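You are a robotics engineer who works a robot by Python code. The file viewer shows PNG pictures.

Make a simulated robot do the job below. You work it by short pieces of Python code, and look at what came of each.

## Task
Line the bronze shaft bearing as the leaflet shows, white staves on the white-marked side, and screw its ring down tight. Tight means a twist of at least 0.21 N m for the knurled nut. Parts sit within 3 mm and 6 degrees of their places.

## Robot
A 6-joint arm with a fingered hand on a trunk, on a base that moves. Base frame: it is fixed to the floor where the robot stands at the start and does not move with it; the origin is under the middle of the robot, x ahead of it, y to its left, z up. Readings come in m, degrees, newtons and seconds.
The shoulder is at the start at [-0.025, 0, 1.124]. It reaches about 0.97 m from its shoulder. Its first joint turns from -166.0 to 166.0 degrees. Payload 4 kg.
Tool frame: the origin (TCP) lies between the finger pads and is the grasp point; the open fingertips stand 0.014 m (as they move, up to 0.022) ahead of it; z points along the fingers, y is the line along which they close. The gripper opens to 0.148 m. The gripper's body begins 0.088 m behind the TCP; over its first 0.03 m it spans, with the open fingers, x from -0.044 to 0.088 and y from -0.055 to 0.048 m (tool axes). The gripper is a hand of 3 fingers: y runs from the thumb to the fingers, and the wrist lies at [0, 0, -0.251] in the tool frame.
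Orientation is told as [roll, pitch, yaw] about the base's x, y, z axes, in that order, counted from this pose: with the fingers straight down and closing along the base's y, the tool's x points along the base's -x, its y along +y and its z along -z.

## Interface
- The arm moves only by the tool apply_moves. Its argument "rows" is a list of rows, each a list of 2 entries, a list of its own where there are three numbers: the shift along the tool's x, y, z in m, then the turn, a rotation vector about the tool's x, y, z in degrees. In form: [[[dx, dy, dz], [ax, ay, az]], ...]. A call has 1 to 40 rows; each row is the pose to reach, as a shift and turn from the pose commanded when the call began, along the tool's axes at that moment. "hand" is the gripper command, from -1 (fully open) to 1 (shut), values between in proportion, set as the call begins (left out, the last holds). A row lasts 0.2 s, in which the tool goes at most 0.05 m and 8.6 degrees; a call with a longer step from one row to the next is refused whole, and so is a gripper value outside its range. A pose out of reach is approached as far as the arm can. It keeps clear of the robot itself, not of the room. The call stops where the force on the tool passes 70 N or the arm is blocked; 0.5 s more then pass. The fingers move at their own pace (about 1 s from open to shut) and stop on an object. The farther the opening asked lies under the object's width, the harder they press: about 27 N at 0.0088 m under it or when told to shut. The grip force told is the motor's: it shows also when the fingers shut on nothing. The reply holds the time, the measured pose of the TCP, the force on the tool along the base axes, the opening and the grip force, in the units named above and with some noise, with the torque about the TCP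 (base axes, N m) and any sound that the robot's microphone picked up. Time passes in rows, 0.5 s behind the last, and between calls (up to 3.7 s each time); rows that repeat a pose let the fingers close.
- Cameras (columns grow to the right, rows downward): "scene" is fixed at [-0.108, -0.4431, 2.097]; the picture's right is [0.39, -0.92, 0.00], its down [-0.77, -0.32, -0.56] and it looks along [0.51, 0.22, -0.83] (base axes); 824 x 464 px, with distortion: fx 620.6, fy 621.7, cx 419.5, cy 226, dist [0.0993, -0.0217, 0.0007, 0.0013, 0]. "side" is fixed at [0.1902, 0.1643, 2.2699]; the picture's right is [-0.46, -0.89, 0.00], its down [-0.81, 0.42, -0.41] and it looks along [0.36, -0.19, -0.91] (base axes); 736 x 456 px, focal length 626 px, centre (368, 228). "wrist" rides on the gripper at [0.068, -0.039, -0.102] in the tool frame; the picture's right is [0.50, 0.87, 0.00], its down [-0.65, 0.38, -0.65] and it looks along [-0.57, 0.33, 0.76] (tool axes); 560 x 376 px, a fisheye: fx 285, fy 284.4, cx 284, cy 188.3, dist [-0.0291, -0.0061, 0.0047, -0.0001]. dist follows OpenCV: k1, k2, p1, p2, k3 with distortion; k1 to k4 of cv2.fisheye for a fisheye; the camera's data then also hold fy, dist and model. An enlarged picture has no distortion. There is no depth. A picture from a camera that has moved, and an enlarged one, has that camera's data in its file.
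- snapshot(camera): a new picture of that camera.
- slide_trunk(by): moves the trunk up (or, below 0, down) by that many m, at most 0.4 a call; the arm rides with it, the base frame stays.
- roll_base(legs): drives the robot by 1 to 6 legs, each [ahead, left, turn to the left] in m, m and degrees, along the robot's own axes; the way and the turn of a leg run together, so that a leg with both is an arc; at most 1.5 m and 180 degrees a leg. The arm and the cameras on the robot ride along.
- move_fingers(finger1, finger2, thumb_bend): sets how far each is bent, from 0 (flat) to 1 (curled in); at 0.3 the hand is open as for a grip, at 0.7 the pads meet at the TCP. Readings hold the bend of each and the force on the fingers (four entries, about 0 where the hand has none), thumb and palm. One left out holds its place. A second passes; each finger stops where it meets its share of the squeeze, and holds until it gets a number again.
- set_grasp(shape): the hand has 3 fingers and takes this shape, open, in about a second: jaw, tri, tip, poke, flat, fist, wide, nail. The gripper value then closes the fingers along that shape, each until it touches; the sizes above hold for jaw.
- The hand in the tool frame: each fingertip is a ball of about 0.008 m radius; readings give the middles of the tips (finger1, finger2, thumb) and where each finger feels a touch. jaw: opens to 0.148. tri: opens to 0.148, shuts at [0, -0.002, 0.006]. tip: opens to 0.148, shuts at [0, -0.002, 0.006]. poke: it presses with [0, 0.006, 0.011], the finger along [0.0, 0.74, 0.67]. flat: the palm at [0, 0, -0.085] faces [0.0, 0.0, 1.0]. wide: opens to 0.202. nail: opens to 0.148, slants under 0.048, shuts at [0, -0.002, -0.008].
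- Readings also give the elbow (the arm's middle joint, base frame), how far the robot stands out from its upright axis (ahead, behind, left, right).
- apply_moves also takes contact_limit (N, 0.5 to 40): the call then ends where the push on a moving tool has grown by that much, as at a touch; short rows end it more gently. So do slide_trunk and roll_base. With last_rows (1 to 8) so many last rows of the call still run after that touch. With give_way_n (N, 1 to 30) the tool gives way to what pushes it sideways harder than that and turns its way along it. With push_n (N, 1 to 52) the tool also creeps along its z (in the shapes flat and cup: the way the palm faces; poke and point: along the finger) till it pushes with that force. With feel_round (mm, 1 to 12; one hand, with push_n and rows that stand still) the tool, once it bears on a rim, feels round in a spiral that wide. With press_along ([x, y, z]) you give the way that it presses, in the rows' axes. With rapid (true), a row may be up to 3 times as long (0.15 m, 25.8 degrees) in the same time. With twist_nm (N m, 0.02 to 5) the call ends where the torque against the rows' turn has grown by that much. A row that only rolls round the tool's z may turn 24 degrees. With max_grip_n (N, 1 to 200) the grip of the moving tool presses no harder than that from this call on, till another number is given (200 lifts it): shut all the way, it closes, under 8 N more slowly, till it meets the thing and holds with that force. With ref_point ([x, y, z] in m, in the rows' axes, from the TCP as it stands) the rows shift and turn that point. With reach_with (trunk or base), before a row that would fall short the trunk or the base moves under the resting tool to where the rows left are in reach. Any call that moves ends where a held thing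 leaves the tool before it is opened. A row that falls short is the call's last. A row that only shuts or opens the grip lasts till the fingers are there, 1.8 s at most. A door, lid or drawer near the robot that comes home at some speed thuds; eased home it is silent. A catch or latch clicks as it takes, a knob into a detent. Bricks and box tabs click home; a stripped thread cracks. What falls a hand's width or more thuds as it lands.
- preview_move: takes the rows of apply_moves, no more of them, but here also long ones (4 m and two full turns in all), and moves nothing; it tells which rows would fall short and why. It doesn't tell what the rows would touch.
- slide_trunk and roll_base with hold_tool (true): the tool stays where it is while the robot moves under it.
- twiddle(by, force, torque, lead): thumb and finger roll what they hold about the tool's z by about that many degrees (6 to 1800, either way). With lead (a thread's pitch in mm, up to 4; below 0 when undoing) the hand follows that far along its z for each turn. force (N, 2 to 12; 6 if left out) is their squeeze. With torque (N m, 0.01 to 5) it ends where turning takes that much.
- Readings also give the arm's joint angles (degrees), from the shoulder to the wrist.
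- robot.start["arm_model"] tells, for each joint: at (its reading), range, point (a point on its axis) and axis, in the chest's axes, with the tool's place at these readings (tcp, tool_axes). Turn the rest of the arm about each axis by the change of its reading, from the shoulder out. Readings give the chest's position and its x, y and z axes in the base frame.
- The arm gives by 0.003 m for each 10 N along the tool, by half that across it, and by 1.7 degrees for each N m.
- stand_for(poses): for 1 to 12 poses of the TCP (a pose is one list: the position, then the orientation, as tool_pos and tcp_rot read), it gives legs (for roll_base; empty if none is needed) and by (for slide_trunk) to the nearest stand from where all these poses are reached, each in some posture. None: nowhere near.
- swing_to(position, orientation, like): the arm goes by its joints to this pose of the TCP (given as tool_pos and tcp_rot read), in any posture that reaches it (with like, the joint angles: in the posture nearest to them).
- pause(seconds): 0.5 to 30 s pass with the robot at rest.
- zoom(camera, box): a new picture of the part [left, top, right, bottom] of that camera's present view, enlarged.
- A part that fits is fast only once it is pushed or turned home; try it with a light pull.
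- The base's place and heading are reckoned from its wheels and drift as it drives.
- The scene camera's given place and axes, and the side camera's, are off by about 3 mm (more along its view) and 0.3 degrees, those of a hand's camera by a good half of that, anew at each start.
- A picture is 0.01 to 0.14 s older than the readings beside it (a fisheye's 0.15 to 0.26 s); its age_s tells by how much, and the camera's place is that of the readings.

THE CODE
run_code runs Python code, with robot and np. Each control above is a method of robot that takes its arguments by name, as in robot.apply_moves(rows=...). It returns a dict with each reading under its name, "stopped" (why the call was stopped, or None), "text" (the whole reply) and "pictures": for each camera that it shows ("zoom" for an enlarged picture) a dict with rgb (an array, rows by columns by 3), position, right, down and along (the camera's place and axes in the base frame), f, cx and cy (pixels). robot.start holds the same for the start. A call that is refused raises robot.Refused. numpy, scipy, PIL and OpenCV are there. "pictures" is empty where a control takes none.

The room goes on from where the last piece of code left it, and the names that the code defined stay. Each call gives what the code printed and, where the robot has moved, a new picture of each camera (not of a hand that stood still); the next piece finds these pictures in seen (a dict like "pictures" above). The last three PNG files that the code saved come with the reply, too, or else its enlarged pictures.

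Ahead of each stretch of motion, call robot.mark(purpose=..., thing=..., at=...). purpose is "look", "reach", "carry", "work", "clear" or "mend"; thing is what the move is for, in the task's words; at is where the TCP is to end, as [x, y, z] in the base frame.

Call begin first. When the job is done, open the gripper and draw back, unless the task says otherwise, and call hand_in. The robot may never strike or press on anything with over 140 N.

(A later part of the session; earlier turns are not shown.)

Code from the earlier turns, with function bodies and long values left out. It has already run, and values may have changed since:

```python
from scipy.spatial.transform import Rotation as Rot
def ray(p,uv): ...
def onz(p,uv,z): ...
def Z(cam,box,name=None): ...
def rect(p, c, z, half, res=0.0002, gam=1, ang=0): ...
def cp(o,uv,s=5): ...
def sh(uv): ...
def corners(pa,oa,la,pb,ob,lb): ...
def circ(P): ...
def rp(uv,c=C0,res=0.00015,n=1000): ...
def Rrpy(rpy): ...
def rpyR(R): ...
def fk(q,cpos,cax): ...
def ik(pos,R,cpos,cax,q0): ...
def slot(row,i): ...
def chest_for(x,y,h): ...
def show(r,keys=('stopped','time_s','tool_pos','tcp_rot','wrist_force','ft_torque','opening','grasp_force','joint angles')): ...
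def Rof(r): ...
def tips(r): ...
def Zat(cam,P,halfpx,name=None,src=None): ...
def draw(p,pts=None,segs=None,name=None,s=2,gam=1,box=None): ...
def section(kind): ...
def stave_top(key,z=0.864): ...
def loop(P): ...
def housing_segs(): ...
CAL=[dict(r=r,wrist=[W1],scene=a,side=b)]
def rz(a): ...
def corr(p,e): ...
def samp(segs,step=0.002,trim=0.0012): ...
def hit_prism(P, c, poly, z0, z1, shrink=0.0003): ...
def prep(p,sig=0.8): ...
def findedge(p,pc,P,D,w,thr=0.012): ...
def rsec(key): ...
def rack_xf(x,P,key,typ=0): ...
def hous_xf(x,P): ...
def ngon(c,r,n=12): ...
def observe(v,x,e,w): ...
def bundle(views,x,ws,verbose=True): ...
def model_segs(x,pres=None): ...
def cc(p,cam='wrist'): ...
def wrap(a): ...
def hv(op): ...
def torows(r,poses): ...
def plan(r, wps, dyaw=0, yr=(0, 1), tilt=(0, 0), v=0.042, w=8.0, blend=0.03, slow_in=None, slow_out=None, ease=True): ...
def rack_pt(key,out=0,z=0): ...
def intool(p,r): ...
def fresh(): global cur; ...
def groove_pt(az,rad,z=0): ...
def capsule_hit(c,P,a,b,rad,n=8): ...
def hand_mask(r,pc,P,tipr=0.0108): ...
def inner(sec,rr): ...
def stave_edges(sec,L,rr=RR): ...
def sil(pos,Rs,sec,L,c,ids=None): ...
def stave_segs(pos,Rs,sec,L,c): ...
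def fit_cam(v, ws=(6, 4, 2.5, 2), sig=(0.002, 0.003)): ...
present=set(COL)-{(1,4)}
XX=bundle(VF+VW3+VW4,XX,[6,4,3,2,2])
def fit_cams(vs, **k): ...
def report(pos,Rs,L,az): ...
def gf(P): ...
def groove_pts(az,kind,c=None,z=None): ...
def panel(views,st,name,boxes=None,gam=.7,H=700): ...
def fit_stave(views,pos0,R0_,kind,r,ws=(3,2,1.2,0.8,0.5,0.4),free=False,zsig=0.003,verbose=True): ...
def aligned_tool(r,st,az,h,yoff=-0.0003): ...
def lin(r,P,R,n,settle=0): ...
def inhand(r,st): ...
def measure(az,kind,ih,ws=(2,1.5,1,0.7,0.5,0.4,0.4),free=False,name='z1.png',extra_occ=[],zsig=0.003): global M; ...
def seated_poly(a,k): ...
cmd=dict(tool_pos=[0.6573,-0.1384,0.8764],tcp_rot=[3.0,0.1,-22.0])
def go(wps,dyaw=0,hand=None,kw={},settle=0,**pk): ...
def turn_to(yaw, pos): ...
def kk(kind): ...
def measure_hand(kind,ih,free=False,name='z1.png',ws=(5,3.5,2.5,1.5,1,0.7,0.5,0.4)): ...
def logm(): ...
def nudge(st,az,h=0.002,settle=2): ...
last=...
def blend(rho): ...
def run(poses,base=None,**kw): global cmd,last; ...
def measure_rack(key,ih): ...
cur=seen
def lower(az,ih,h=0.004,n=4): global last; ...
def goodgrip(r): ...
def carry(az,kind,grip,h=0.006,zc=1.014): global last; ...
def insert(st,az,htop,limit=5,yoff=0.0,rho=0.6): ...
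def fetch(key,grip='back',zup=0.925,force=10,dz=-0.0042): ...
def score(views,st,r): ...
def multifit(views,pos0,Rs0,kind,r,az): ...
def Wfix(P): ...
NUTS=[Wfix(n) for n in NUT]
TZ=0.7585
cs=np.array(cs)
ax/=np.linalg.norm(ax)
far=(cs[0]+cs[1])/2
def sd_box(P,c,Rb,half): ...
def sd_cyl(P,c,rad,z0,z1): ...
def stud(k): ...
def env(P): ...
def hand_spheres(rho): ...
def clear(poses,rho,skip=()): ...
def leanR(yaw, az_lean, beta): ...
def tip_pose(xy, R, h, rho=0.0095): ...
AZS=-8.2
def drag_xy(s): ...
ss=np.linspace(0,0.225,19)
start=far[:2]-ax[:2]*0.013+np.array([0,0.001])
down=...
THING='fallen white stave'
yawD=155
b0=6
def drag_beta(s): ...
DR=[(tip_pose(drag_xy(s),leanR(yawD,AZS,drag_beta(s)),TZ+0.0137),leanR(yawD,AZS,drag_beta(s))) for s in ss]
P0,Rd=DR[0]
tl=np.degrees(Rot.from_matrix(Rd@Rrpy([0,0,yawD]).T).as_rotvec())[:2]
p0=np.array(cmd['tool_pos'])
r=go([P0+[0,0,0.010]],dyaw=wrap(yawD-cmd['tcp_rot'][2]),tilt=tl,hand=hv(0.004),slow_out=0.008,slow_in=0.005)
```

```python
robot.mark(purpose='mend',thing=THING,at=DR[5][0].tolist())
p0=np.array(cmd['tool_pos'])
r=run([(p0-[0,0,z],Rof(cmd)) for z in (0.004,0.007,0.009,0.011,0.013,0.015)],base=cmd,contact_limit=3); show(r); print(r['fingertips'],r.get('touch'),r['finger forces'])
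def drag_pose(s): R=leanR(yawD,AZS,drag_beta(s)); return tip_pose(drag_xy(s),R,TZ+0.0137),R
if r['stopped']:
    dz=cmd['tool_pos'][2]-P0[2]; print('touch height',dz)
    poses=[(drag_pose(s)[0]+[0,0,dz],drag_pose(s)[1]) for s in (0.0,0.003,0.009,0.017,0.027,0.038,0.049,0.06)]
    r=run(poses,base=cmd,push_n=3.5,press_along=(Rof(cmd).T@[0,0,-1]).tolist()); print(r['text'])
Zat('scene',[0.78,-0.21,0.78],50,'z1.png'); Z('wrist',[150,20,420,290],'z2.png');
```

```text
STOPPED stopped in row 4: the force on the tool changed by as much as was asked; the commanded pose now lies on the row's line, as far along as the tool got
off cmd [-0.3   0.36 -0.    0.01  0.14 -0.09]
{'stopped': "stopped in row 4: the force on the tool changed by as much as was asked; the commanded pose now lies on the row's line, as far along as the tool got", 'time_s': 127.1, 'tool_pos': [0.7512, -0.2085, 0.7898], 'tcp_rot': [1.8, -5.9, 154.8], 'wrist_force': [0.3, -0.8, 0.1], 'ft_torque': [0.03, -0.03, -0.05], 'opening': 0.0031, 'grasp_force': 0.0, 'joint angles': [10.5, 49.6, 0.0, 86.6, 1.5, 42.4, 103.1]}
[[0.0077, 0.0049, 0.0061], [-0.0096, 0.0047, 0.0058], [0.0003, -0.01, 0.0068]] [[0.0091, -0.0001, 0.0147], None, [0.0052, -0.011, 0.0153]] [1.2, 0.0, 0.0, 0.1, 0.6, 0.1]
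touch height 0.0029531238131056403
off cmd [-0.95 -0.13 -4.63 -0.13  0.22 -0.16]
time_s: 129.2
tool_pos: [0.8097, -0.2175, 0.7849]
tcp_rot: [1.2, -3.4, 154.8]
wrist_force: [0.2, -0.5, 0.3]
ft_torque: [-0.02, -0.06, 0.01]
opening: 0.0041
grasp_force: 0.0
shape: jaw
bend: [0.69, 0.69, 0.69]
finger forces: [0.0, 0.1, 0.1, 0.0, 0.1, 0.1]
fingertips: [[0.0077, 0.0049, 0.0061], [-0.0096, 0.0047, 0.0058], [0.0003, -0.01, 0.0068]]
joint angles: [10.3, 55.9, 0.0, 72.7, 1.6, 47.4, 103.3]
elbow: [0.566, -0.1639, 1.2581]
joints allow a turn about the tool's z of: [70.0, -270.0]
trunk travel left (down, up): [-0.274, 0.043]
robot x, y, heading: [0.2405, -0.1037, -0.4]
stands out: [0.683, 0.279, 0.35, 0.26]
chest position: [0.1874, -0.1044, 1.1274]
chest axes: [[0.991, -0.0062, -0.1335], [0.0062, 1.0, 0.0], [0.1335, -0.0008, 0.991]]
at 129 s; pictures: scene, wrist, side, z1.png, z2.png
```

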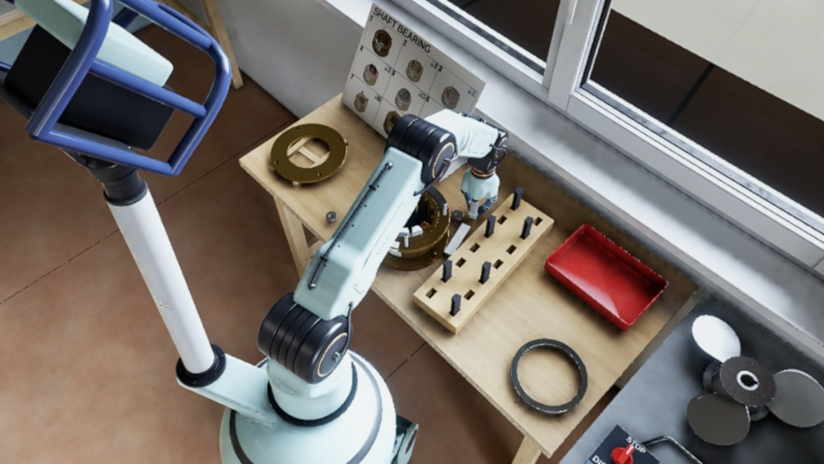

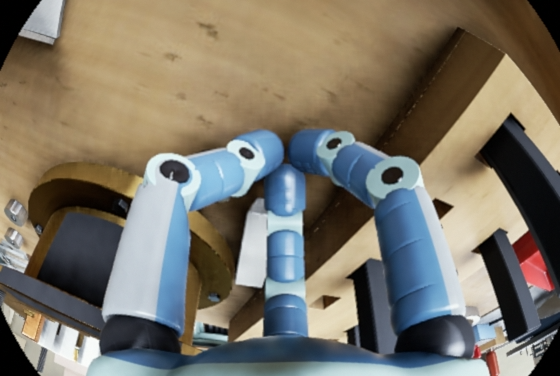

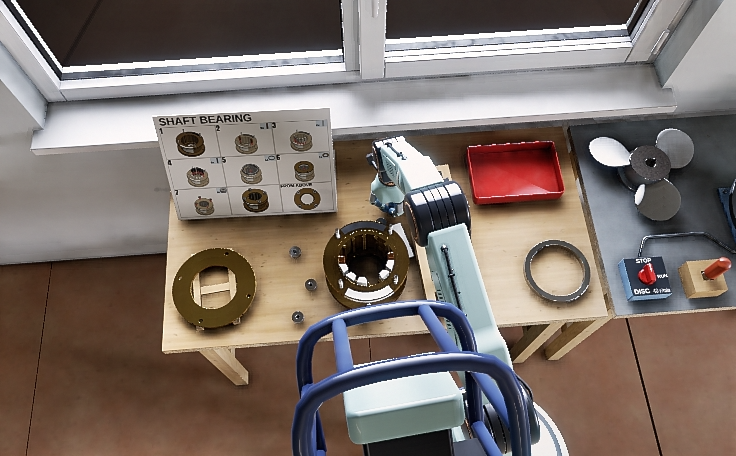

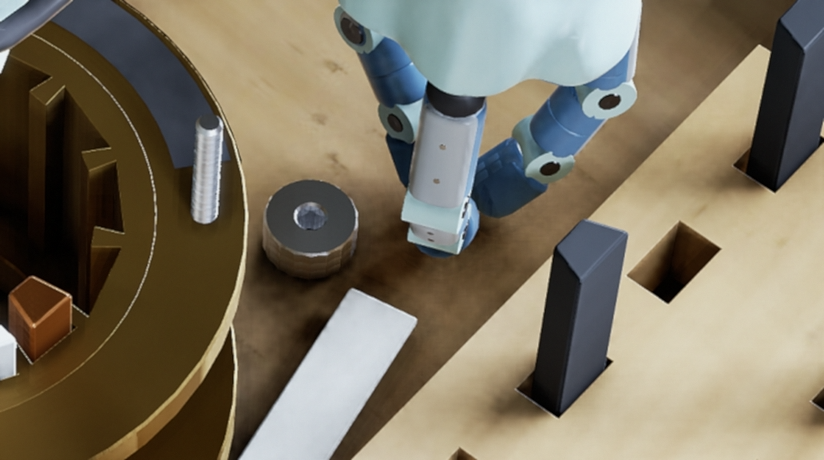

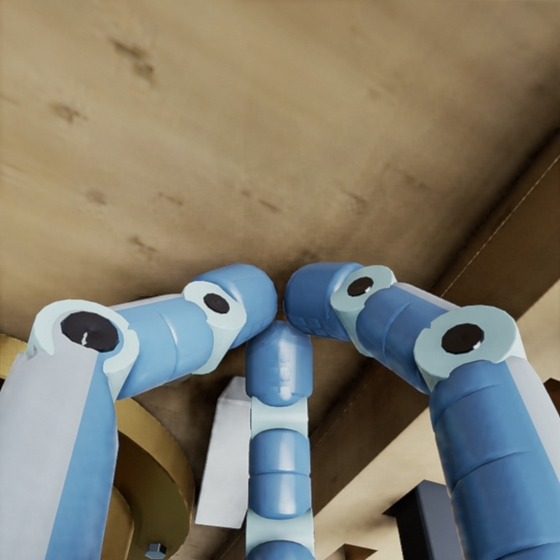

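```python
Sc=Zat('scene',[0.78,-0.21,0.78],50); print([onz(cc(Sc,'scene'),u,0.7728) for u in [(353,288),(419,318)]],cs[:2])
c0=CAL[0]; Rr=Rof(c0['r']); pp=np.array(c0['r']['tool_pos'])
Wopen=robot.start['pictures']['wrist']; Rs_=Rof(robot.start); ps_=np.array(robot.start['tool_pos'])
# joint discs of the open thumb and finger1 in the first wrist picture, cut with the finger's side plane
for nm,uv,u,sgn in [('th distal',(110,98),np.array([0,-1.,0]),1),('th mid',(96,159),np.array([0,-1.,0]),1),('f1 distal',(459,99),np.array([.866,.5,0]),-1),('f1 mid',(476,162),np.array([.866,.5,0]),-1)]:
    pc_=cc(Wopen); d=Rs_.T@ray(pc_,uv); o=Rs_.T@(pc_['position']-ps_); n=np.cross([0,0,1],u)*sgn
    for hw in (0.010,):
        X=o+d*((hw-o@n)/(d@n)); print(nm,'radial',round(X@u*1000,1),'z',round(X[2]*1000,1))
W=cur['wrist'] if False else robot.snapshot(camera='wrist')['pictures']['wrist']; Rr=Rof(last); pp=np.array(last['tool_pos'])
for nm,uv,u,sgn in [('closed th distal',(247,152),np.array([0,-1.,0]),1),('closed th mid',(173,172),np.array([0,-1.,0]),1),('closed f1 distal',(334,144),np.array([.866,.5,0]),-1),('closed f1 mid',(393,175),np.array([.866,.5,0]),-1)]:
    pc_=cc(W); d=Rr.T@ray(pc_,uv); o=Rr.T@(pc_['position']-pp); n=np.cross([0,0,1],u)*sgn
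    X=o+d*((0.010-o@n)/(d@n)); print(nm,'radial',round(X@u*1000,1),'z',round(X[2]*1000,1))
print(last['fingertips'])
```

```text
[array([ 0.7647, -0.2002,  0.7728]), array([ 0.7621, -0.2231,  0.7728])] [[ 0.7653 -0.1999  0.7722]
 [ 0.7622 -0.2233  0.7722]]
th distal radial 78.2 z -20.2
th mid radial 66.1 z -49.3
f1 distal radial 76.0 z -17.4
f1 mid radial 64.1 z -48.7
closed th distal radial 22.9 z -11.6
closed th mid radial 44.6 z -38.0
closed f1 distal radial 27.1 z -8.8
closed f1 mid radial 42.5 z -37.7
[[0.0077, 0.0049, 0.0061], [-0.0096, 0.0047, 0.0058], [0.0003, -0.01, 0.0068]]
at 129 s; pictures: 275_zoom.png
```

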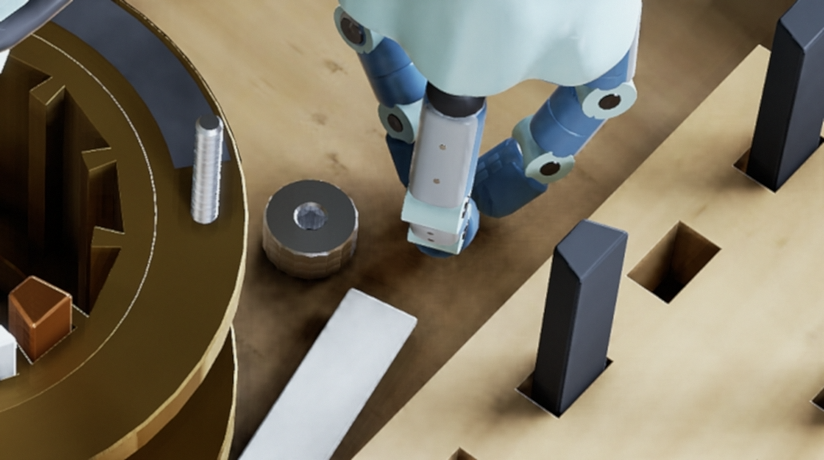

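```python
TZ=0.7595
def finger_pts(rho):
    xs=[0.0095,0.026,0.082]
    return (rho,0.006),(np.interp(rho,xs,[0.025,0.038,0.077]),np.interp(rho,xs,[-0.010,-0.011,-0.019])),(np.interp(rho,xs,[0.0435,0.050,0.065]),np.interp(rho,xs,[-0.038,-0.041,-0.049])),(0.033,-0.088)
def hand_spheres(rho):
    S=[]
    for u,ro in zip(np.array([[.866,.5,0],[-.866,.5,0],[0,-1,0]]),np.broadcast_to(rho,3)):
        tp,j1,j2,b=[u*a+[0,0,z] for a,z in finger_pts(ro)]
        S+=[(*tp,0.0092,0)]
        for a_,b_,r0,r1 in [(tp,j1,0.0095,0.0105),(j1,j2,0.0105,0.012),(j2,b,0.012,0.0135),(b+u*0.003,b+u*0.004+[0,0,-0.05],0.015,0.016)]:
            S+=[(*(a_*(1-s)+b_*s),r0*(1-s)+r1*s,1) for s in np.linspace(0.25,1,4)]
    for z in np.arange(-0.097,-0.2,-0.012):
        S+=[(0.037*np.cos(a),0.037*np.sin(a),z,0.012,2) for a in np.arange(18)*np.pi/9]
    S+=[(0,0,z,0.058,3) for z in (-0.22,-0.25)]
    S+=[(0.072,-0.042,-0.107,0.018,4),(0.058,-0.034,-0.125,0.013,4),(0.045,-0.026,-0.14,0.013,4)]
    return np.array(S)
UF=np.array([[.866,.5,0],[-.866,.5,0],[0,-1,0]]); OFF=[150,30,-90]
def probe_pose(xy,f,azp,azl,beta,h=0.0115):
    R=leanR(azp-OFF[f],azl,beta); return np.array([*xy,TZ+h])-R@(UF[f]*0.082+[0,0,0.006]),R
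def minclear(P,R,S,skip=('table',)):
    d=env(S[:,:3]@R.T+P); return min((v-S[:,3]).min() for k,v in d.items() if k not in skip)
near=far[:2]-ax[:2]*0.1; lft=np.array([-ax[1],ax[0]])
f=1; rh=[0.0095]*3; rh[f]=0.082; SP=hand_spheres(rh)
for s in (-0.014,0.02,0.045,0.06):
    xy=near+ax[:2]*s-lft*0.002; res=[]
    for azp in range(20,200,10):
        for dl in (-40,-20,0,20,40):
            for beta in (24,30,36,42):
                P,R=probe_pose(xy,f,azp,azp+dl,beta); res.append((round(minclear(P,R,SP)*1000,1),azp,azp+dl,beta))
    res.sort(reverse=True); print(s,[(float(a),b,c,d) for a,b,c,d in res[:14]])
```

```text
-0.014 [(5.4, 50, 10, 42), (4.7, 60, 20, 42), (4.3, 130, 150, 36), (4.2, 120, 140, 30), (4.2, 110, 130, 30), (4.1, 130, 150, 30), (3.9, 100, 120, 30), (3.5, 110, 130, 36), (3.0, 120, 140, 36), (2.7, 70, 30, 42), (2.6, 140, 160, 30), (2.3, 140, 160, 36), (1.8, 90, 110, 30), (1.7, 120, 140, 42)]
0.02 [(7.6, 20, 0, 42), (7.2, 30, 10, 36), (7.1, 30, 10, 42), (6.7, 40, 20, 36), (5.4, 20, 0, 36), (4.6, 50, 30, 36), (4.5, 120, 160, 42), (4.2, 60, 40, 30), (4.2, 50, 30, 30), (4.1, 40, 20, 30), (3.8, 70, 50, 30), (3.2, 130, 150, 42), (2.8, 180, 200, 30), (2.0, 40, 20, 42)]
0.045 [(11.1, 40, 20, 36), (9.1, 180, 200, 24), (8.8, 30, 10, 42), (8.5, 30, 10, 36), (7.1, 20, 0, 36), (6.9, 180, 200, 30), (6.4, 190, 210, 24), (6.0, 190, 210, 30), (6.0, 40, 20, 42), (5.3, 20, 0, 42), (4.2, 50, 30, 30), (4.2, 40, 20, 30), (4.2, 30, 10, 30), (4.2, 20, 0, 30)]
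0.06 [(11.1, 190, 210, 24), (9.8, 180, 200, 24), (9.5, 30, 10, 36), (8.5, 170, 190, 24), (8.1, 160, 160, 24), (7.7, 180, 200, 30), (7.6, 20, 0, 36), (7.4, 190, 210, 30), (7.1, 180, 200, 36), (6.1, 20, 0, 42), (5.6, 170, 170, 24), (5.2, 190, 210, 36), (4.5, 170, 190, 30), (4.2, 40, 20, 30)]
at 129 s; pictures: none, as the robot has not moved
```

```python
from scipy.optimize import minimize
S_A,S_B=-0.016,0.058
def push_path(v,f,n=8):
    out=[]
    for t in np.linspace(0,1,n):
        s=S_A+(S_B-S_A)*t; a=v[:3]*(1-t)+v[3:6]*t
        out.append(probe_pose(near+ax[:2]*s-lft*(v[6]*1e-3*(1-t)+0.002*t),f,*a))
    return out
def full_path(v,f):
    pp=push_path(v,f); return [(pp[0][0]+np.array([v[7]*z,v[8]*z,z]),pp[0][1]) for z in (0.13,0.11,0.09,0.075,0.06,0.045,0.03,0.015)]+pp+[(pp[-1][0]+[0,0,z],pp[-1][1]) for z in (0.02,0.04,0.06,0.08,0.1)]
def cost(v,f,SP):
    P=np.vstack([SP[:,:3]@R.T+p for p,R in full_path(v,f)]); rad=np.tile(SP[:,3],len(P)//len(SP))
    d=np.concatenate([x-rad for k,x in env(P).items() if k!='table'])*1000
    return np.log(np.exp(-d[d<25]/1.2).sum())*1.2+0.02*(abs(v[2]-30)+abs(v[5]-30))+0.5*max(0,abs(v[6])-4)
best=[]
for f in (1,2,0):
    rh=[0.0095]*3; rh[f]=0.082; SP=hand_spheres(rh)
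    for v0 in ([50,15,40,40,20,36,2,0,0],[110,130,32,50,30,34,2,0,0]):
        v0=np.array(v0,float); sim=np.vstack([v0]+[v0+np.eye(9)[i]*[8,8,4,8,8,4,1,.15,.15][i] for i in range(9)])
        o=minimize(cost,v0,args=(f,SP),method='Nelder-Mead',options=dict(maxfev=350,initial_simplex=sim)); best.append((o.fun,f,o.x))
        print(f,round(o.fun,1),o.x.round(2),clear(full_path(o.x,f),rh,skip=('table',)))
```

```text
1 -1.8 [54.44 15.58 43.19 31.04 20.87 29.91  2.83  1.   -0.1 ] {'flange': (8.3, 6, 'link'), 'body': (26.5, 8, 'link'), 'foot': (5.3, 9, 'link'), 'stud': (8.3, 15, 'body'), 'rack': (4.2, 8, 'tip'), 'racked': (8.6, 7, 'body')}
1 2.0 [120.   130.04  25.81  35.72  28.14  26.7    4.     0.35  -0.13] {'flange': (0.6, 11, 'link'), 'body': (20.2, 11, 'link'), 'foot': (5.4, 10, 'link'), 'stud': (6.2, 13, 'link'), 'rack': (1.4, 8, 'tip'), 'racked': (5.5, 5, 'link')}
2 -1.8 [58.54 21.5  41.25 40.05 27.43 31.27  3.11  1.41 -0.22] {'flange': (7.9, 8, 'link'), 'body': (24.8, 8, 'link'), 'foot': (5.3, 9, 'link'), 'stud': (9.7, 14, 'body'), 'rack': (4.0, 8, 'tip'), 'racked': (7.7, 10, 'cam')}
2 7.4 [135.75 142.15  26.19  36.63  31.57  23.08  -0.72   0.39  -0.13] {'flange': (-0.9, 10, 'link'), 'body': (15.8, 9, 'cam'), 'foot': (2.2, 9, 'link'), 'staves': (-3.4, 8, 'cam'), 'stud': (-6.1, 10, 'cam'), 'rack': (-1.6, 15, 'tip'), 'racked': (-2.5, 11, 'link')}
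0 2.6 [62.1  33.55 29.99 34.84 20.01 39.71  0.52 -0.11 -0.16] {'flange': (1.9, 7, 'link'), 'body': (18.0, 15, 'cam'), 'foot': (3.1, 9, 'link'), 'staves': (0.0, 14, 'cam'), 'stud': (-0.6, 13, 'cam'), 'rack': (0.9, 8, 'tip'), 'racked': (3.1, 9, 'link')}
0 2.2 [117.71 125.72  25.55  47.81  34.57  26.96   4.     0.14  -0.06] {'flange': (0.7, 10, 'link'), 'body': (18.8, 14, 'cam'), 'foot': (5.4, 10, 'link'), 'staves': (2.2, 15, 'cam'), 'stud': (3.0, 15, 'cam'), 'rack': (1.4, 8, 'tip'), 'racked': (1.8, 8, 'cam')}
at 129 s; pictures: none, as the robot has not moved
```

```python
f=2; v=best[2][2].copy(); rh=[0.0095,0.0095,0.082]; SP=hand_spheres(rh)
def entry(w):
    # w: (s, height, azp, azl, beta, lateral) for two waypoints before the push start
    a=np.r_[S_A,0,v[:3],v[6]]; A=[np.r_[w[0],0.13,w[1:5]],np.r_[w[5],w[6]*1e-3,w[7:11]],a]; A[0][0]*=1e-3; A[1][0]*=1e-3; out=[]
    for p,q in zip(A[:-1],A[1:]):
        for t in np.linspace(0,1,7)[(0 if not out else 1):]:
            x=p*(1-t)+q*t; out.append(probe_pose(near+ax[:2]*x[0]-lft*x[5]*1e-3,f,*x[2:5],h=0.0115+x[1]))
    return out
SH=np.array([0.217,-0.104,1.1234])
def cost2(w):
    E=entry(w); P=np.vstack([SP[:,:3]@R.T+p for p,R in E]); rad=np.tile(SP[:,3],len(E)); e=env(P)
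    e['lying']=sd_box(P,np.r_[far[:2]-ax[:2]*0.05,TZ+0.007],rz(AZS),np.array([0.05,0.0124,0.007]))
    d=np.concatenate([x-rad for k,x in e.items() if k!='table'])*1000
    reach=max(np.linalg.norm(p-R[:,2]*0.251-SH) for p,R in E)
    return np.log(np.exp(-d[d<25]/1.5).sum())*1.5+500*max(0,reach-0.68)+0.01*abs(w[3]-25)
w0=np.array([80,50,25,28,4,20,45,55,22,38,4.]); sim=np.vstack([w0]+[w0+np.eye(11)[i]*[20,8,8,4,3,15,10,8,8,4,2][i] for i in range(11)])
o=minimize(cost2,w0,method='Nelder-Mead',options=dict(maxfev=700,initial_simplex=sim)); w=o.x; print(o.fun,w.round(1))
EN=entry(w); PU=push_path(v,f)
print(clear(EN,rh,skip=('table',))); print(clear(PU,rh))
q=last['joint angles']
for P,R in EN[::3]+PU[3::2]:
    q,e=ik(P,R,np.array(last['chest position']),last['chest axes'],q); print(P,rpyR(R).round(0),q.round(0),round(e,4))
```

```text
-0.8297301813935064 [-197.6   42.9 -309.1   25.   135.6  290.9  273.2  -43.7 -130.3   39.4   18.6]
{'flange': (7.9, 12, 'link'), 'body': (24.8, 12, 'link'), 'foot': (5.7, 12, 'link'), 'stud': (12.8, 12, 'body'), 'rack': (4.0, 12, 'tip'), 'racked': (8.6, 12, 'cam')}
{'flange': (7.9, 0, 'link'), 'body': (24.8, 0, 'link'), 'foot': (5.3, 1, 'link'), 'stud': (9.7, 6, 'body'), 'rack': (4.0, 0, 'tip'), 'racked': (7.7, 2, 'cam'), 'table': (2.3, 7, 'tip')}
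[ 0.3961 -0.3512  0.9407] [ 25.   3. 134.] [ 34.   9.   0. 143. -43.  31. 142.] 0.0
[ 0.623  -0.2839  0.9438] [-26.  20.  85.] [  17.   12.    0.  140. -133.   13.  294.] 0.0
[ 0.8876 -0.2044  1.052 ] [  3. -39.  45.] [  22.   36.    0.   74. -132.  -59.  357.] 0.0
[ 0.7256 -0.2489  0.9373] [ 22. -35.  90.] [  24.   54.    0.   59. -159.  -96.  322.] 0.0
[ 0.6245 -0.2606  0.8187] [ 35. -23. 141.] [   9.   53.    0.   85. -200.  -72.  304.] 0.0
[ 0.6447 -0.2581  0.8199] [ 34. -16. 136.] [   9.   52.    0.   85. -200.  -69.  313.] 0.0
[ 0.6583 -0.256   0.8193] [ 33. -11. 132.] [   9.   51.    0.   85. -199.  -66.  318.] 0.0
[ 0.6722 -0.2536  0.8177] [ 31.  -7. 128.] [   8.   51.    0.   84. -199.  -64.  323.] 0.0
at 129 s; pictures: none, as the robot has not moved
```

```python
w0=np.array([70,48,25,28,4,15,40,55,22,38,4.]); span=np.array([50,15,15,10,8,30,20,12,12,6,6.])
def entry(w,n=9):
    a=np.r_[S_A,0,v[:3],v[6]]; A=[np.r_[w[0]*1e-3,0.13,w[1:5]],np.r_[w[5]*1e-3,w[6]*1e-3,w[7:11]],a]; out=[]
    for p,q in zip(A[:-1],A[1:]):
        for t in np.linspace(0,1,n)[(0 if not out else 1):]:
            x=p*(1-t)+q*t; out.append(probe_pose(near+ax[:2]*x[0]-lft*x[5]*1e-3,f,*x[2:5],h=0.0115+x[1]))
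    return out
o=minimize(lambda u:cost2(w0+span*np.tanh(u)),np.zeros(11),method='Nelder-Mead',options=dict(maxfev=900,initial_simplex=np.vstack([np.zeros(11),np.eye(11)*0.4]))); w=w0+span*np.tanh(o.x); print(o.fun,w.round(1))
EN=entry(w); print(clear(entry(w,20),rh,skip=('table',)))
for P,R in EN[::4]+PU[3::2]:
    q,e=ik(P,R,np.array(last['chest position']),last['chest axes'],[10,50,0,80,-10,65,120]); print(P,rpyR(R).round(0),q.round(0),round(e,4))
print(cmd)
```

```text
0.11002051780007262 [120.   63.   14.7  25.   12.   14.7  60.   67.   10.   42.8   3.4]
{'flange': (6.5, 31, 'link'), 'body': (24.8, 38, 'link'), 'foot': (5.7, 38, 'link'), 'stud': (12.8, 38, 'body'), 'rack': (4.0, 38, 'tip'), 'racked': (8.6, 38, 'cam')}
[ 0.752  -0.2975  0.9295] [ 17. -18. 150.] [ 14.  51.   0.  61. -10.  83. 105.] 0.0
[ 0.7073 -0.2864  0.8987] [ 22. -26. 150.] [ 13.  52.   0.  66. -13.  85. 106.] 0.0
[ 0.6626 -0.2755  0.8658] [ 27. -35. 148.] [ 13.  56.   0.  70. -14.  87. 105.] 0.0
[ 0.6439 -0.2684  0.8429] [ 32. -29. 144.] [ 11.  54.   0.  78. -17.  79. 115.] 0.0
[ 0.6245 -0.2606  0.8187] [ 35. -23. 141.] [  9.  53.   0.  85. -20.  72. 124.] 0.0
[ 0.6447 -0.2581  0.8199] [ 34. -16. 136.] [  9.  52.   0.  85. -20.  69. 133.] 0.0
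[ 0.6583 -0.256   0.8193] [ 33. -11. 132.] [  9.  51.   0.  85. -19.  66. 138.] 0.0
[ 0.6722 -0.2536  0.8177] [ 31.  -7. 128.] [  8.  51.   0.  84. -19.  64. 143.] 0.0
{'tool_pos': array([ 0.8097, -0.2175,  0.7849]), 'tcp_rot': array([  1.2,  -3.4, 154.8])}
at 129 s; pictures: none, as the robot has not moved
```

```python
from scipy.spatial.transform import Slerp
def via(poses,vmax=0.035,wmax=7.5,ease=True,start=None):
    # resample a pose list (from the commanded pose) into smooth rows
    st_=start or cmd; Ps=np.array([st_['tool_pos']]+[p for p,R in poses],float); Rs=Rot.from_matrix([Rof(st_)]+[R for p,R in poses])
    d=np.maximum(np.linalg.norm(np.diff(Ps,axis=0),axis=1)/vmax,np.degrees((Rs[1:]*Rs[:-1].inv()).magnitude())/wmax)+1e-6; T=np.r_[0,np.cumsum(d)]
    u=np.linspace(0,T[-1],400); sp=np.minimum(1,np.minimum(0.3+0.6*u,0.18+0.5*(T[-1]-u))) if ease else np.ones(400)
    t=np.r_[0,np.cumsum(np.diff(u)/((sp[1:]+sp[:-1])/2))]; n=int(np.ceil(t[-1])); uu=np.interp(np.arange(1,n+1)/n*t[-1],t,u); uu[-1]=T[-1]
    sl=Slerp(T,Rs); return [(np.array([np.interp(a,T,Ps[:,k]) for k in range(3)]),sl(min(a,T[-1])).as_matrix()) for a in uu]
p0=np.array(cmd['tool_pos']); Rm=Slerp([0,1],Rot.from_matrix([Rof(cmd),EN[0][1]]))
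ps=via([(p0+[0,0,0.07],Rm(0.15).as_matrix()),(np.array([0.80,-0.232,0.905]),Rm(0.5).as_matrix()),(np.array([0.775,-0.268,0.928]),Rm(0.8).as_matrix()),EN[0]])
print(len(ps),clear(ps,0.0095,skip=('table',)))
robot.mark(purpose='mend',thing=THING,at=EN[0][0].tolist())
r=run(ps,base=cmd); show(r)
last=robot.move_fingers(thumb_bend=0.3); print(last['text'])
```

```text
9 {'rack': (21.7, 0, 'link'), 'nut': (23.7, 0, 'tip')}
off cmd [-0.13  1.06 -1.6   0.15 -0.19  0.14]
{'stopped': None, 'time_s': 131.4, 'tool_pos': [0.7519, -0.2964, 0.9279], 'tcp_rot': [17.0, -18.3, 150.4], 'wrist_force': [0.3, 0.0, -0.2], 'ft_torque': [-0.01, -0.01, 0.01], 'opening': 0.0041, 'grasp_force': 0.1, 'joint angles': [14.5, 50.5, 0.0, 61.4, -10.1, 82.6, 105.0]}
time_s: 132.6
tool_pos: [0.7519, -0.2964, 0.9279]
tcp_rot: [17.0, -18.3, 150.4]
wrist_force: [-0.2, 0.1, 0.1]
mean force: [-0.24, 0.05, -0.04]
ft_torque: [-0.04, -0.03, 0.03]
opening: 0.0297
grasp_force: 0.0
shape: fingers
bend: [0.69, 0.69, 0.6]
finger forces: [0.1, 0.1, 0.0, 0.0, 0.0, 0.0]
fingertips: [[0.0077, 0.0049, 0.0061], [-0.0096, 0.0047, 0.0058], [0.0002, -0.0378, 0.0111]]
joint angles: [14.5, 50.5, 0.0, 61.3, -10.2, 82.7, 105.0]
elbow: [0.5474, -0.185, 1.2905]
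trunk travel left (down, up): [-0.274, 0.043]
robot x, y, heading: [0.2405, -0.1037, -0.4]
stands out: [0.669, 0.279, 0.35, 0.26]
chest position: [0.1873, -0.1044, 1.1274]
chest axes: [[0.991, -0.0062, -0.1335], [0.0062, 1.0, 0.0], [0.1334, -0.0008, 0.9911]]
at 133 s; pictures: scene, wrist, side
```

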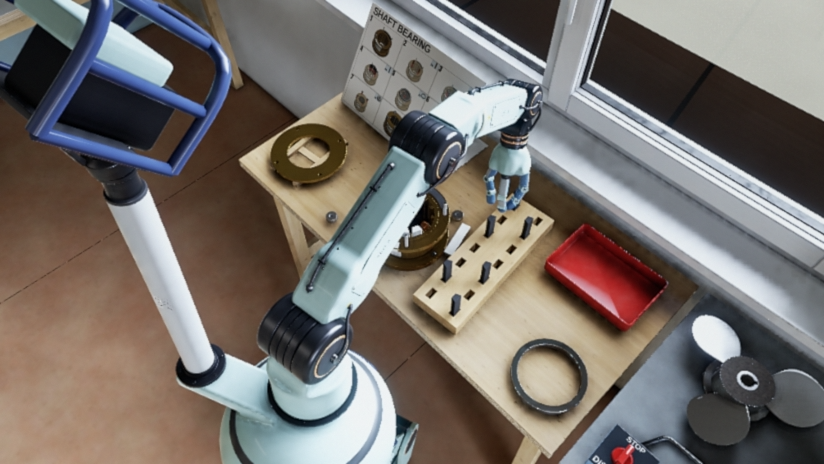

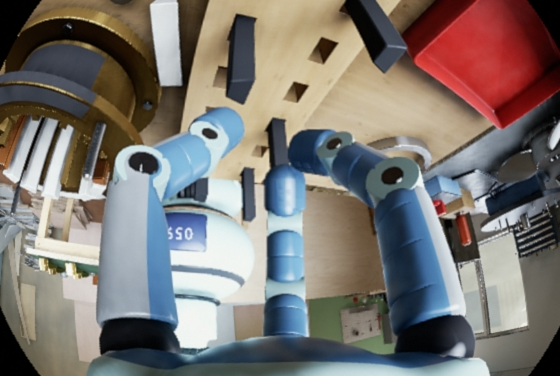

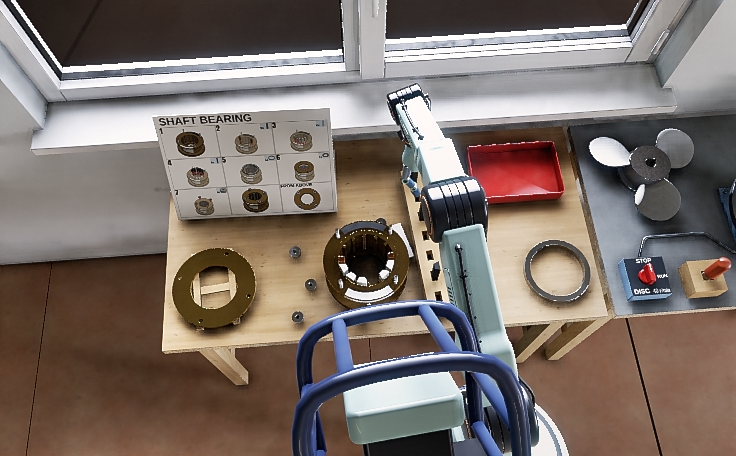

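```python
last=robot.move_fingers(thumb_bend=0.3); print(last['time_s'],last['bend'],last['fingertips'],last['finger forces'])
```

```text
133.9 [0.69, 0.69, 0.35] [[0.0077, 0.0049, 0.0061], [-0.0096, 0.0047, 0.0058], [0.0, -0.0722, 0.0084]] [0.0, 0.0, 0.0, 0.0, 0.0, 0.0]
at 134 s; pictures: scene, wrist, side
```

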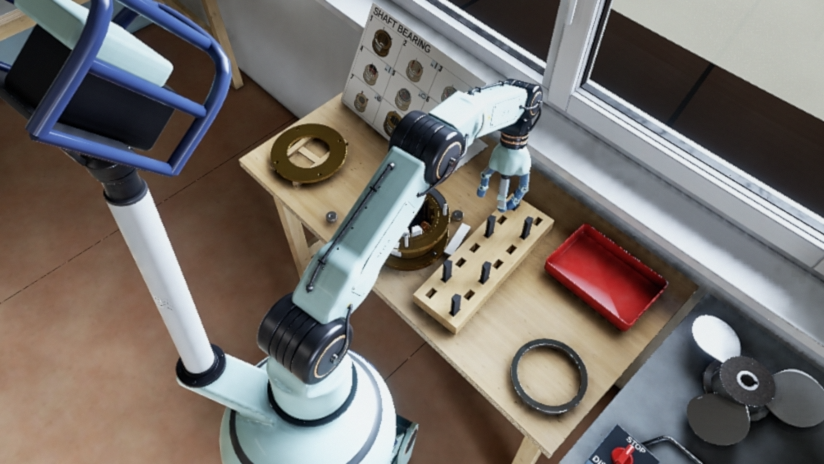

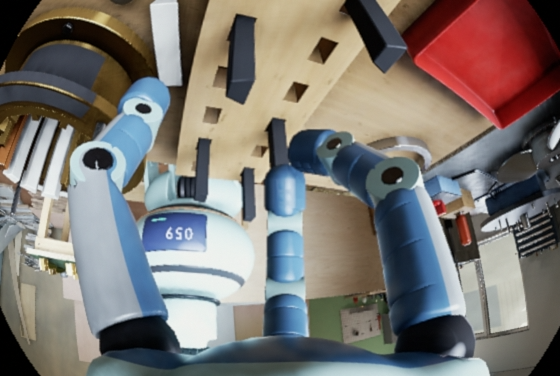

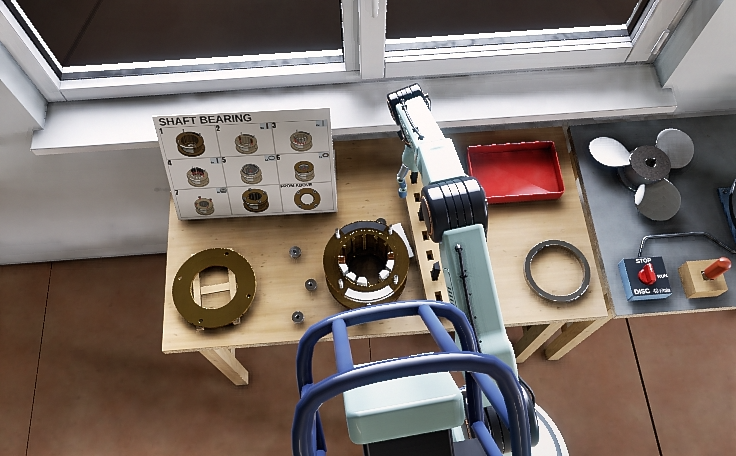

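```python
robot.mark(purpose='mend',thing=THING,at=EN[-1][0].tolist())
r=run(via(EN[1:12],vmax=0.025),base=cmd); show(r); print(r['fingertips'],r['bend'],r['shape'],tips(r)[2])
a=Zat('scene',[0.68,-0.21,0.79],55); draw(cc(a,'scene'),pts=tips(r),name='z1.png',s=1.3); fresh(); a=Z('wrist',[20,0,320,300]); draw(cc(a),pts=tips(r),segs=model_segs(XX),name='z2.png');
```

```text
off cmd [ 2.06 -0.66 -2.12 -0.24 -0.37  0.14]
{'stopped': None, 'time_s': 136.2, 'tool_pos': [0.6507, -0.2709, 0.8466], 'tcp_rot': [30.5, -30.3, 145.4], 'wrist_force': [0.4, 0.0, 0.2], 'ft_torque': [-0.02, 0.03, 0.0], 'opening': 0.0787, 'grasp_force': 0.0, 'joint angles': [11.3, 54.6, 0.0, 76.2, -16.3, 80.6, 112.4]}
[[0.0077, 0.0049, 0.0061], [-0.0096, 0.0047, 0.0058], [0.0003, -0.0878, 0.0039]] [0.69, 0.69, 0.3] fingers [ 0.6728 -0.1967  0.8051]
at 136 s; pictures: scene, wrist, side, z1.png, z2.png
```

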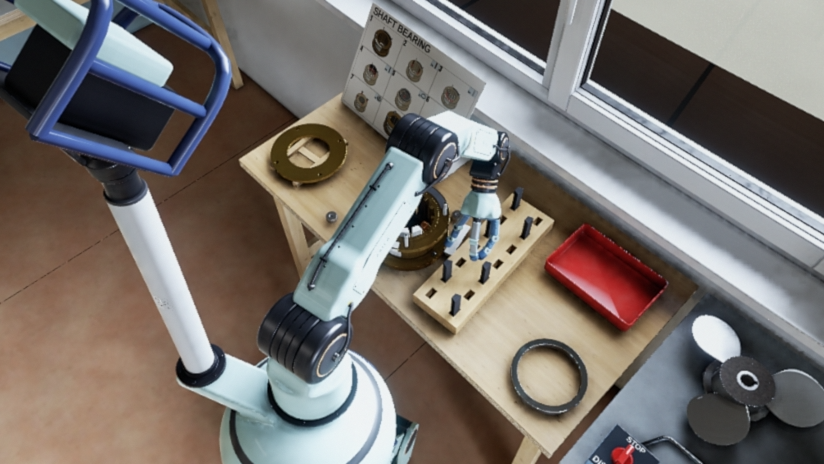

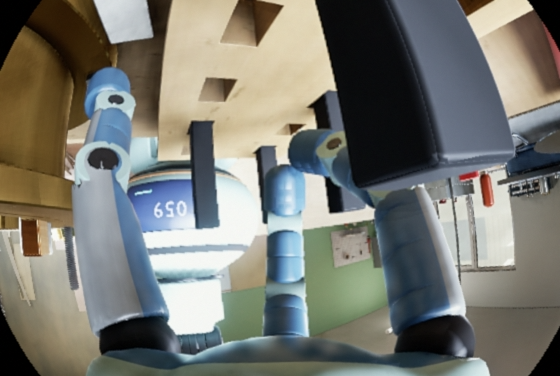

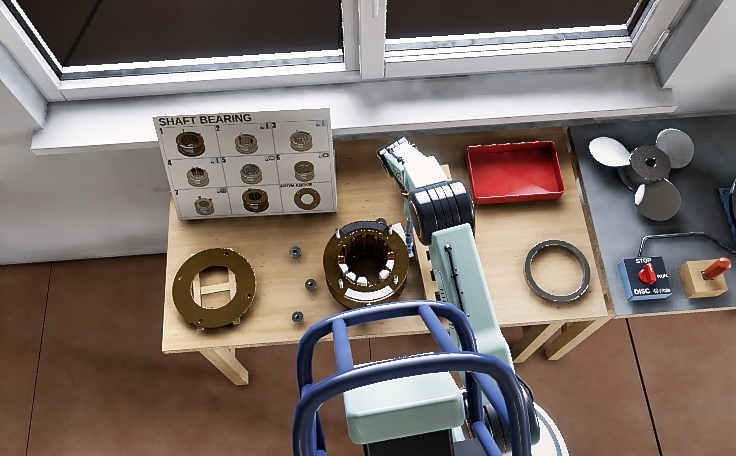

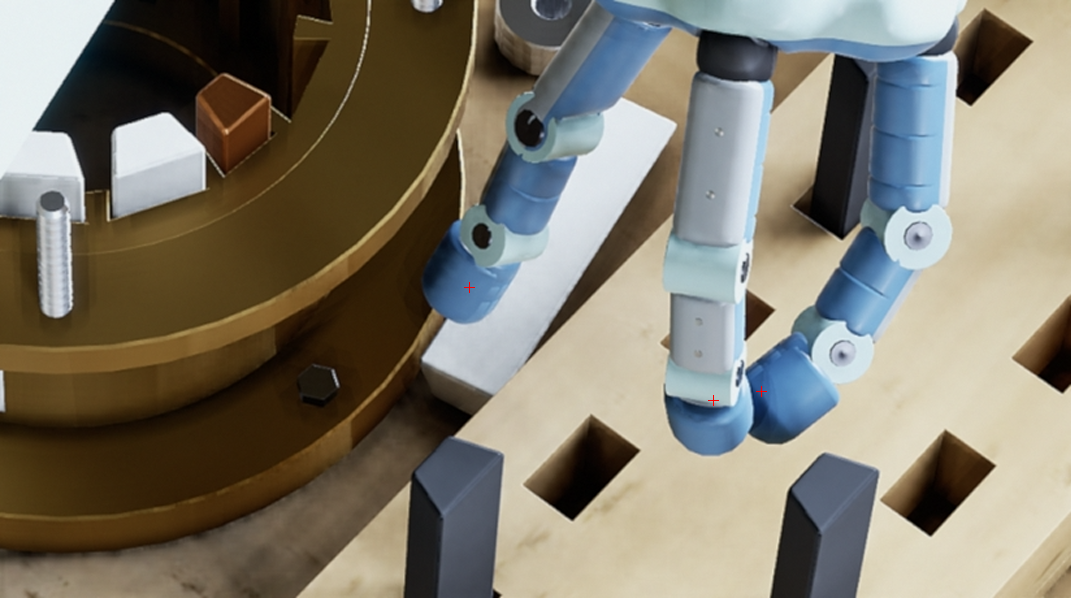

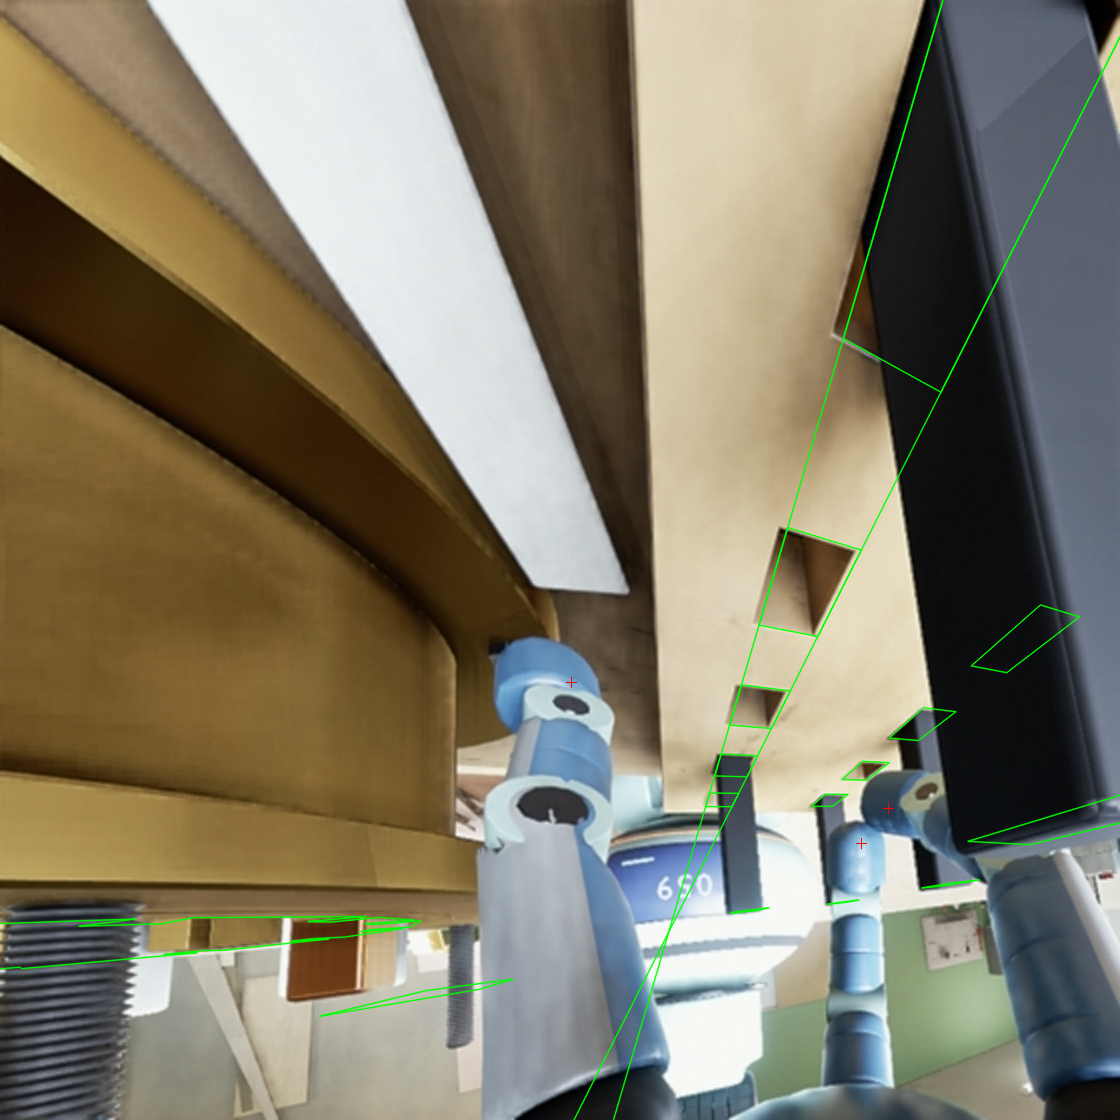

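```python
def finger_pts(rho):
    xs=[0.0095,0.026,0.082,0.109]
    return (rho,np.interp(rho,xs,[.006,.006,.006,-.009])),(np.interp(rho,xs,[0.025,0.038,0.077,0.097]),np.interp(rho,xs,[-0.010,-0.011,-0.019,-0.031])),(np.interp(rho,xs,[0.0435,0.050,0.065,0.076]),np.interp(rho,xs,[-0.038,-0.041,-0.049,-0.058])),(0.033,-0.088)
def probe_pose(xy,f,azp,azl,beta,h=0.012):
    R=leanR(azp-OFF[f],azl,beta); return np.array([*xy,TZ+h])-R@(UF[f]*0.0885+[0,0,0.0035]),R
rh=[0.0095,0.0095,0.0885]; SP=hand_spheres(rh)
def full_path(v,f):
    pp=push_path(v,f,10); P,R=pp[0]; sl=Slerp([0,1],Rot.from_matrix([Rof(cmd),R]))
    return [(np.array(cmd['tool_pos'])*(1-t)+P*t,sl(t).as_matrix()) for t in (0.2,0.4,0.6,0.8)]+pp+[(pp[-1][0]+[0,0,z],pp[-1][1]) for z in (0.02,0.04,0.06,0.08,0.1)]
print(clear(full_path(v,f),rh))
v0=v.copy(); sp=np.array([12,12,8,15,15,8,2,0.01,0.01])
o=minimize(lambda u:cost(v0+sp*np.tanh(u),f,SP),np.zeros(9),method='Nelder-Mead',options=dict(maxfev=600,initial_simplex=np.vstack([np.zeros(9),np.eye(9)*0.3]))); v=v0+sp*np.tanh(o.x)
print(v.round(1),clear(full_path(v,f),rh))
```

```text
{'flange': (5.6, 0, 'link'), 'body': (24.8, 0, 'link'), 'foot': (5.4, 6, 'link'), 'stud': (13.6, 13, 'body'), 'rack': (4.4, 4, 'tip'), 'racked': (1.1, 7, 'cam'), 'table': (3.6, 4, 'tip')}
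[63.8 24.8 40.4 45.1 35.8 30.   3.1  1.4 -0.2] {'flange': (5.5, 0, 'link'), 'body': (24.8, 0, 'link'), 'foot': (5.3, 6, 'link'), 'stud': (11.8, 13, 'body'), 'rack': (4.4, 4, 'tip'), 'racked': (9.1, 2, 'cam'), 'table': (3.6, 4, 'tip')}
at 136 s; pictures: none, as the robot has not moved
```

```python
import inspect, time
PU=push_path(v,f,10)
FP=full_path(v,f)
print(len(PU),len(FP))
for P,R in FP:
    print(np.round(P,4),np.round(rpyR(R),1),'thumb',np.round(P+R@np.array([0,-0.088,0.004]),4))
print(S_A,S_B,far,near,ax,lft)
print(last['text'])
Z('side',[250,100,550,330],'z1.png'); Z('scene',[250,100,600,330],'z2.png')
p=robot.snapshot(camera='wrist')['pictures']['wrist']
from PIL import Image
Image.fromarray(p['rgb']).resize((1120,752)).save('z3.png')
```

```text
10 19
[ 0.6444 -0.2702  0.8425] [ 31.1 -29.4 145.5] thumb [ 0.6662 -0.1963  0.7999]
[ 0.6399 -0.2701  0.8365] [ 31.7 -28.  145.7] thumb [ 0.6617 -0.1968  0.7927]
[ 0.6354 -0.27    0.8306] [ 32.3 -26.7 145.9] thumb [ 0.6571 -0.1974  0.7856]
[ 0.6309 -0.2698  0.8247] [ 32.9 -25.4 146.2] thumb [ 0.6526 -0.198   0.7785]
[ 0.6264 -0.2697  0.8188] [ 33.5 -24.1 146.4] thumb [ 0.6481 -0.1987  0.7714]
[ 0.6313 -0.269   0.8197] [ 33.6 -21.7 145.1] thumb [ 0.6562 -0.1997  0.7714]
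[ 0.6362 -0.2683  0.8204] [ 33.5 -19.3 143.8] thumb [ 0.6644 -0.2008  0.7714]
[ 0.641  -0.2676  0.8208] [ 33.3 -17.  142.4] thumb [ 0.6725 -0.2018  0.7714]
[ 0.6459 -0.2668  0.8209] [ 33.  -14.8 141.1] thumb [ 0.6807 -0.2029  0.7714]
[ 0.6507 -0.266   0.8208] [ 32.5 -12.6 139.7] thumb [ 0.6888 -0.2039  0.7714]
[ 0.6555 -0.2651  0.8205] [ 32.  -10.5 138.3] thumb [ 0.697  -0.2049  0.7713]
[ 0.6604 -0.2643  0.82  ] [ 31.3  -8.4 136.9] thumb [ 0.7051 -0.206   0.7713]
[ 0.6654 -0.2634  0.8192] [ 30.5  -6.5 135.4] thumb [ 0.7133 -0.207   0.7713]
[ 0.6704 -0.2624  0.8182] [ 29.7  -4.6 133.9] thumb [ 0.7214 -0.208   0.7713]
[ 0.6704 -0.2624  0.8382] [ 29.7  -4.6 133.9] thumb [ 0.7214 -0.208   0.7913]
[ 0.6704 -0.2624  0.8582] [ 29.7  -4.6 133.9] thumb [ 0.7214 -0.208   0.8113]
[ 0.6704 -0.2624  0.8782] [ 29.7  -4.6 133.9] thumb [ 0.7214 -0.208   0.8313]
[ 0.6704 -0.2624  0.8982] [ 29.7  -4.6 133.9] thumb [ 0.7214 -0.208   0.8513]
[ 0.6704 -0.2624  0.9182] [ 29.7  -4.6 133.9] thumb [ 0.7214 -0.208   0.8713]
-0.016 0.058 [ 0.7638 -0.2116  0.7722] [ 0.6648 -0.1973] [ 0.9897 -0.1428  0.    ] [0.1428 0.9897]
time_s: 136.2
tool_pos: [0.6507, -0.2709, 0.8466]
tcp_rot: [30.5, -30.3, 145.4]
wrist_force: [0.4, 0.0, 0.2]
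ft_torque: [-0.02, 0.03, 0.0]
opening: 0.0787
grasp_force: 0.0
shape: fingers
bend: [0.69, 0.69, 0.3]
finger forces: [0.1, 0.0, 0.0, 0.0, 0.0, 0.0]
fingertips: [[0.0077, 0.0049, 0.0061], [-0.0096, 0.0047, 0.0058], [0.0003, -0.0878, 0.0039]]
joint angles: [11.3, 54.6, 0.0, 76.2, -16.3, 80.6, 112.4]
elbow: [0.5577, -0.1683, 1.2656]
joints allow a turn about the tool's z of: [60.0, -280.0]
trunk travel left (down, up): [-0.274, 0.043]
robot x, y, heading: [0.2404, -0.1038, -0.4]
stands out: [0.625, 0.279, 0.35, 0.26]
chest position: [0.1874, -0.1044, 1.1274]
chest axes: [[0.991, -0.0062, -0.1335], [0.0062, 1.0, 0.0], [0.1335, -0.0009, 0.9911]]
at 136 s; pictures: z1.png, z2.png, z3.png
```

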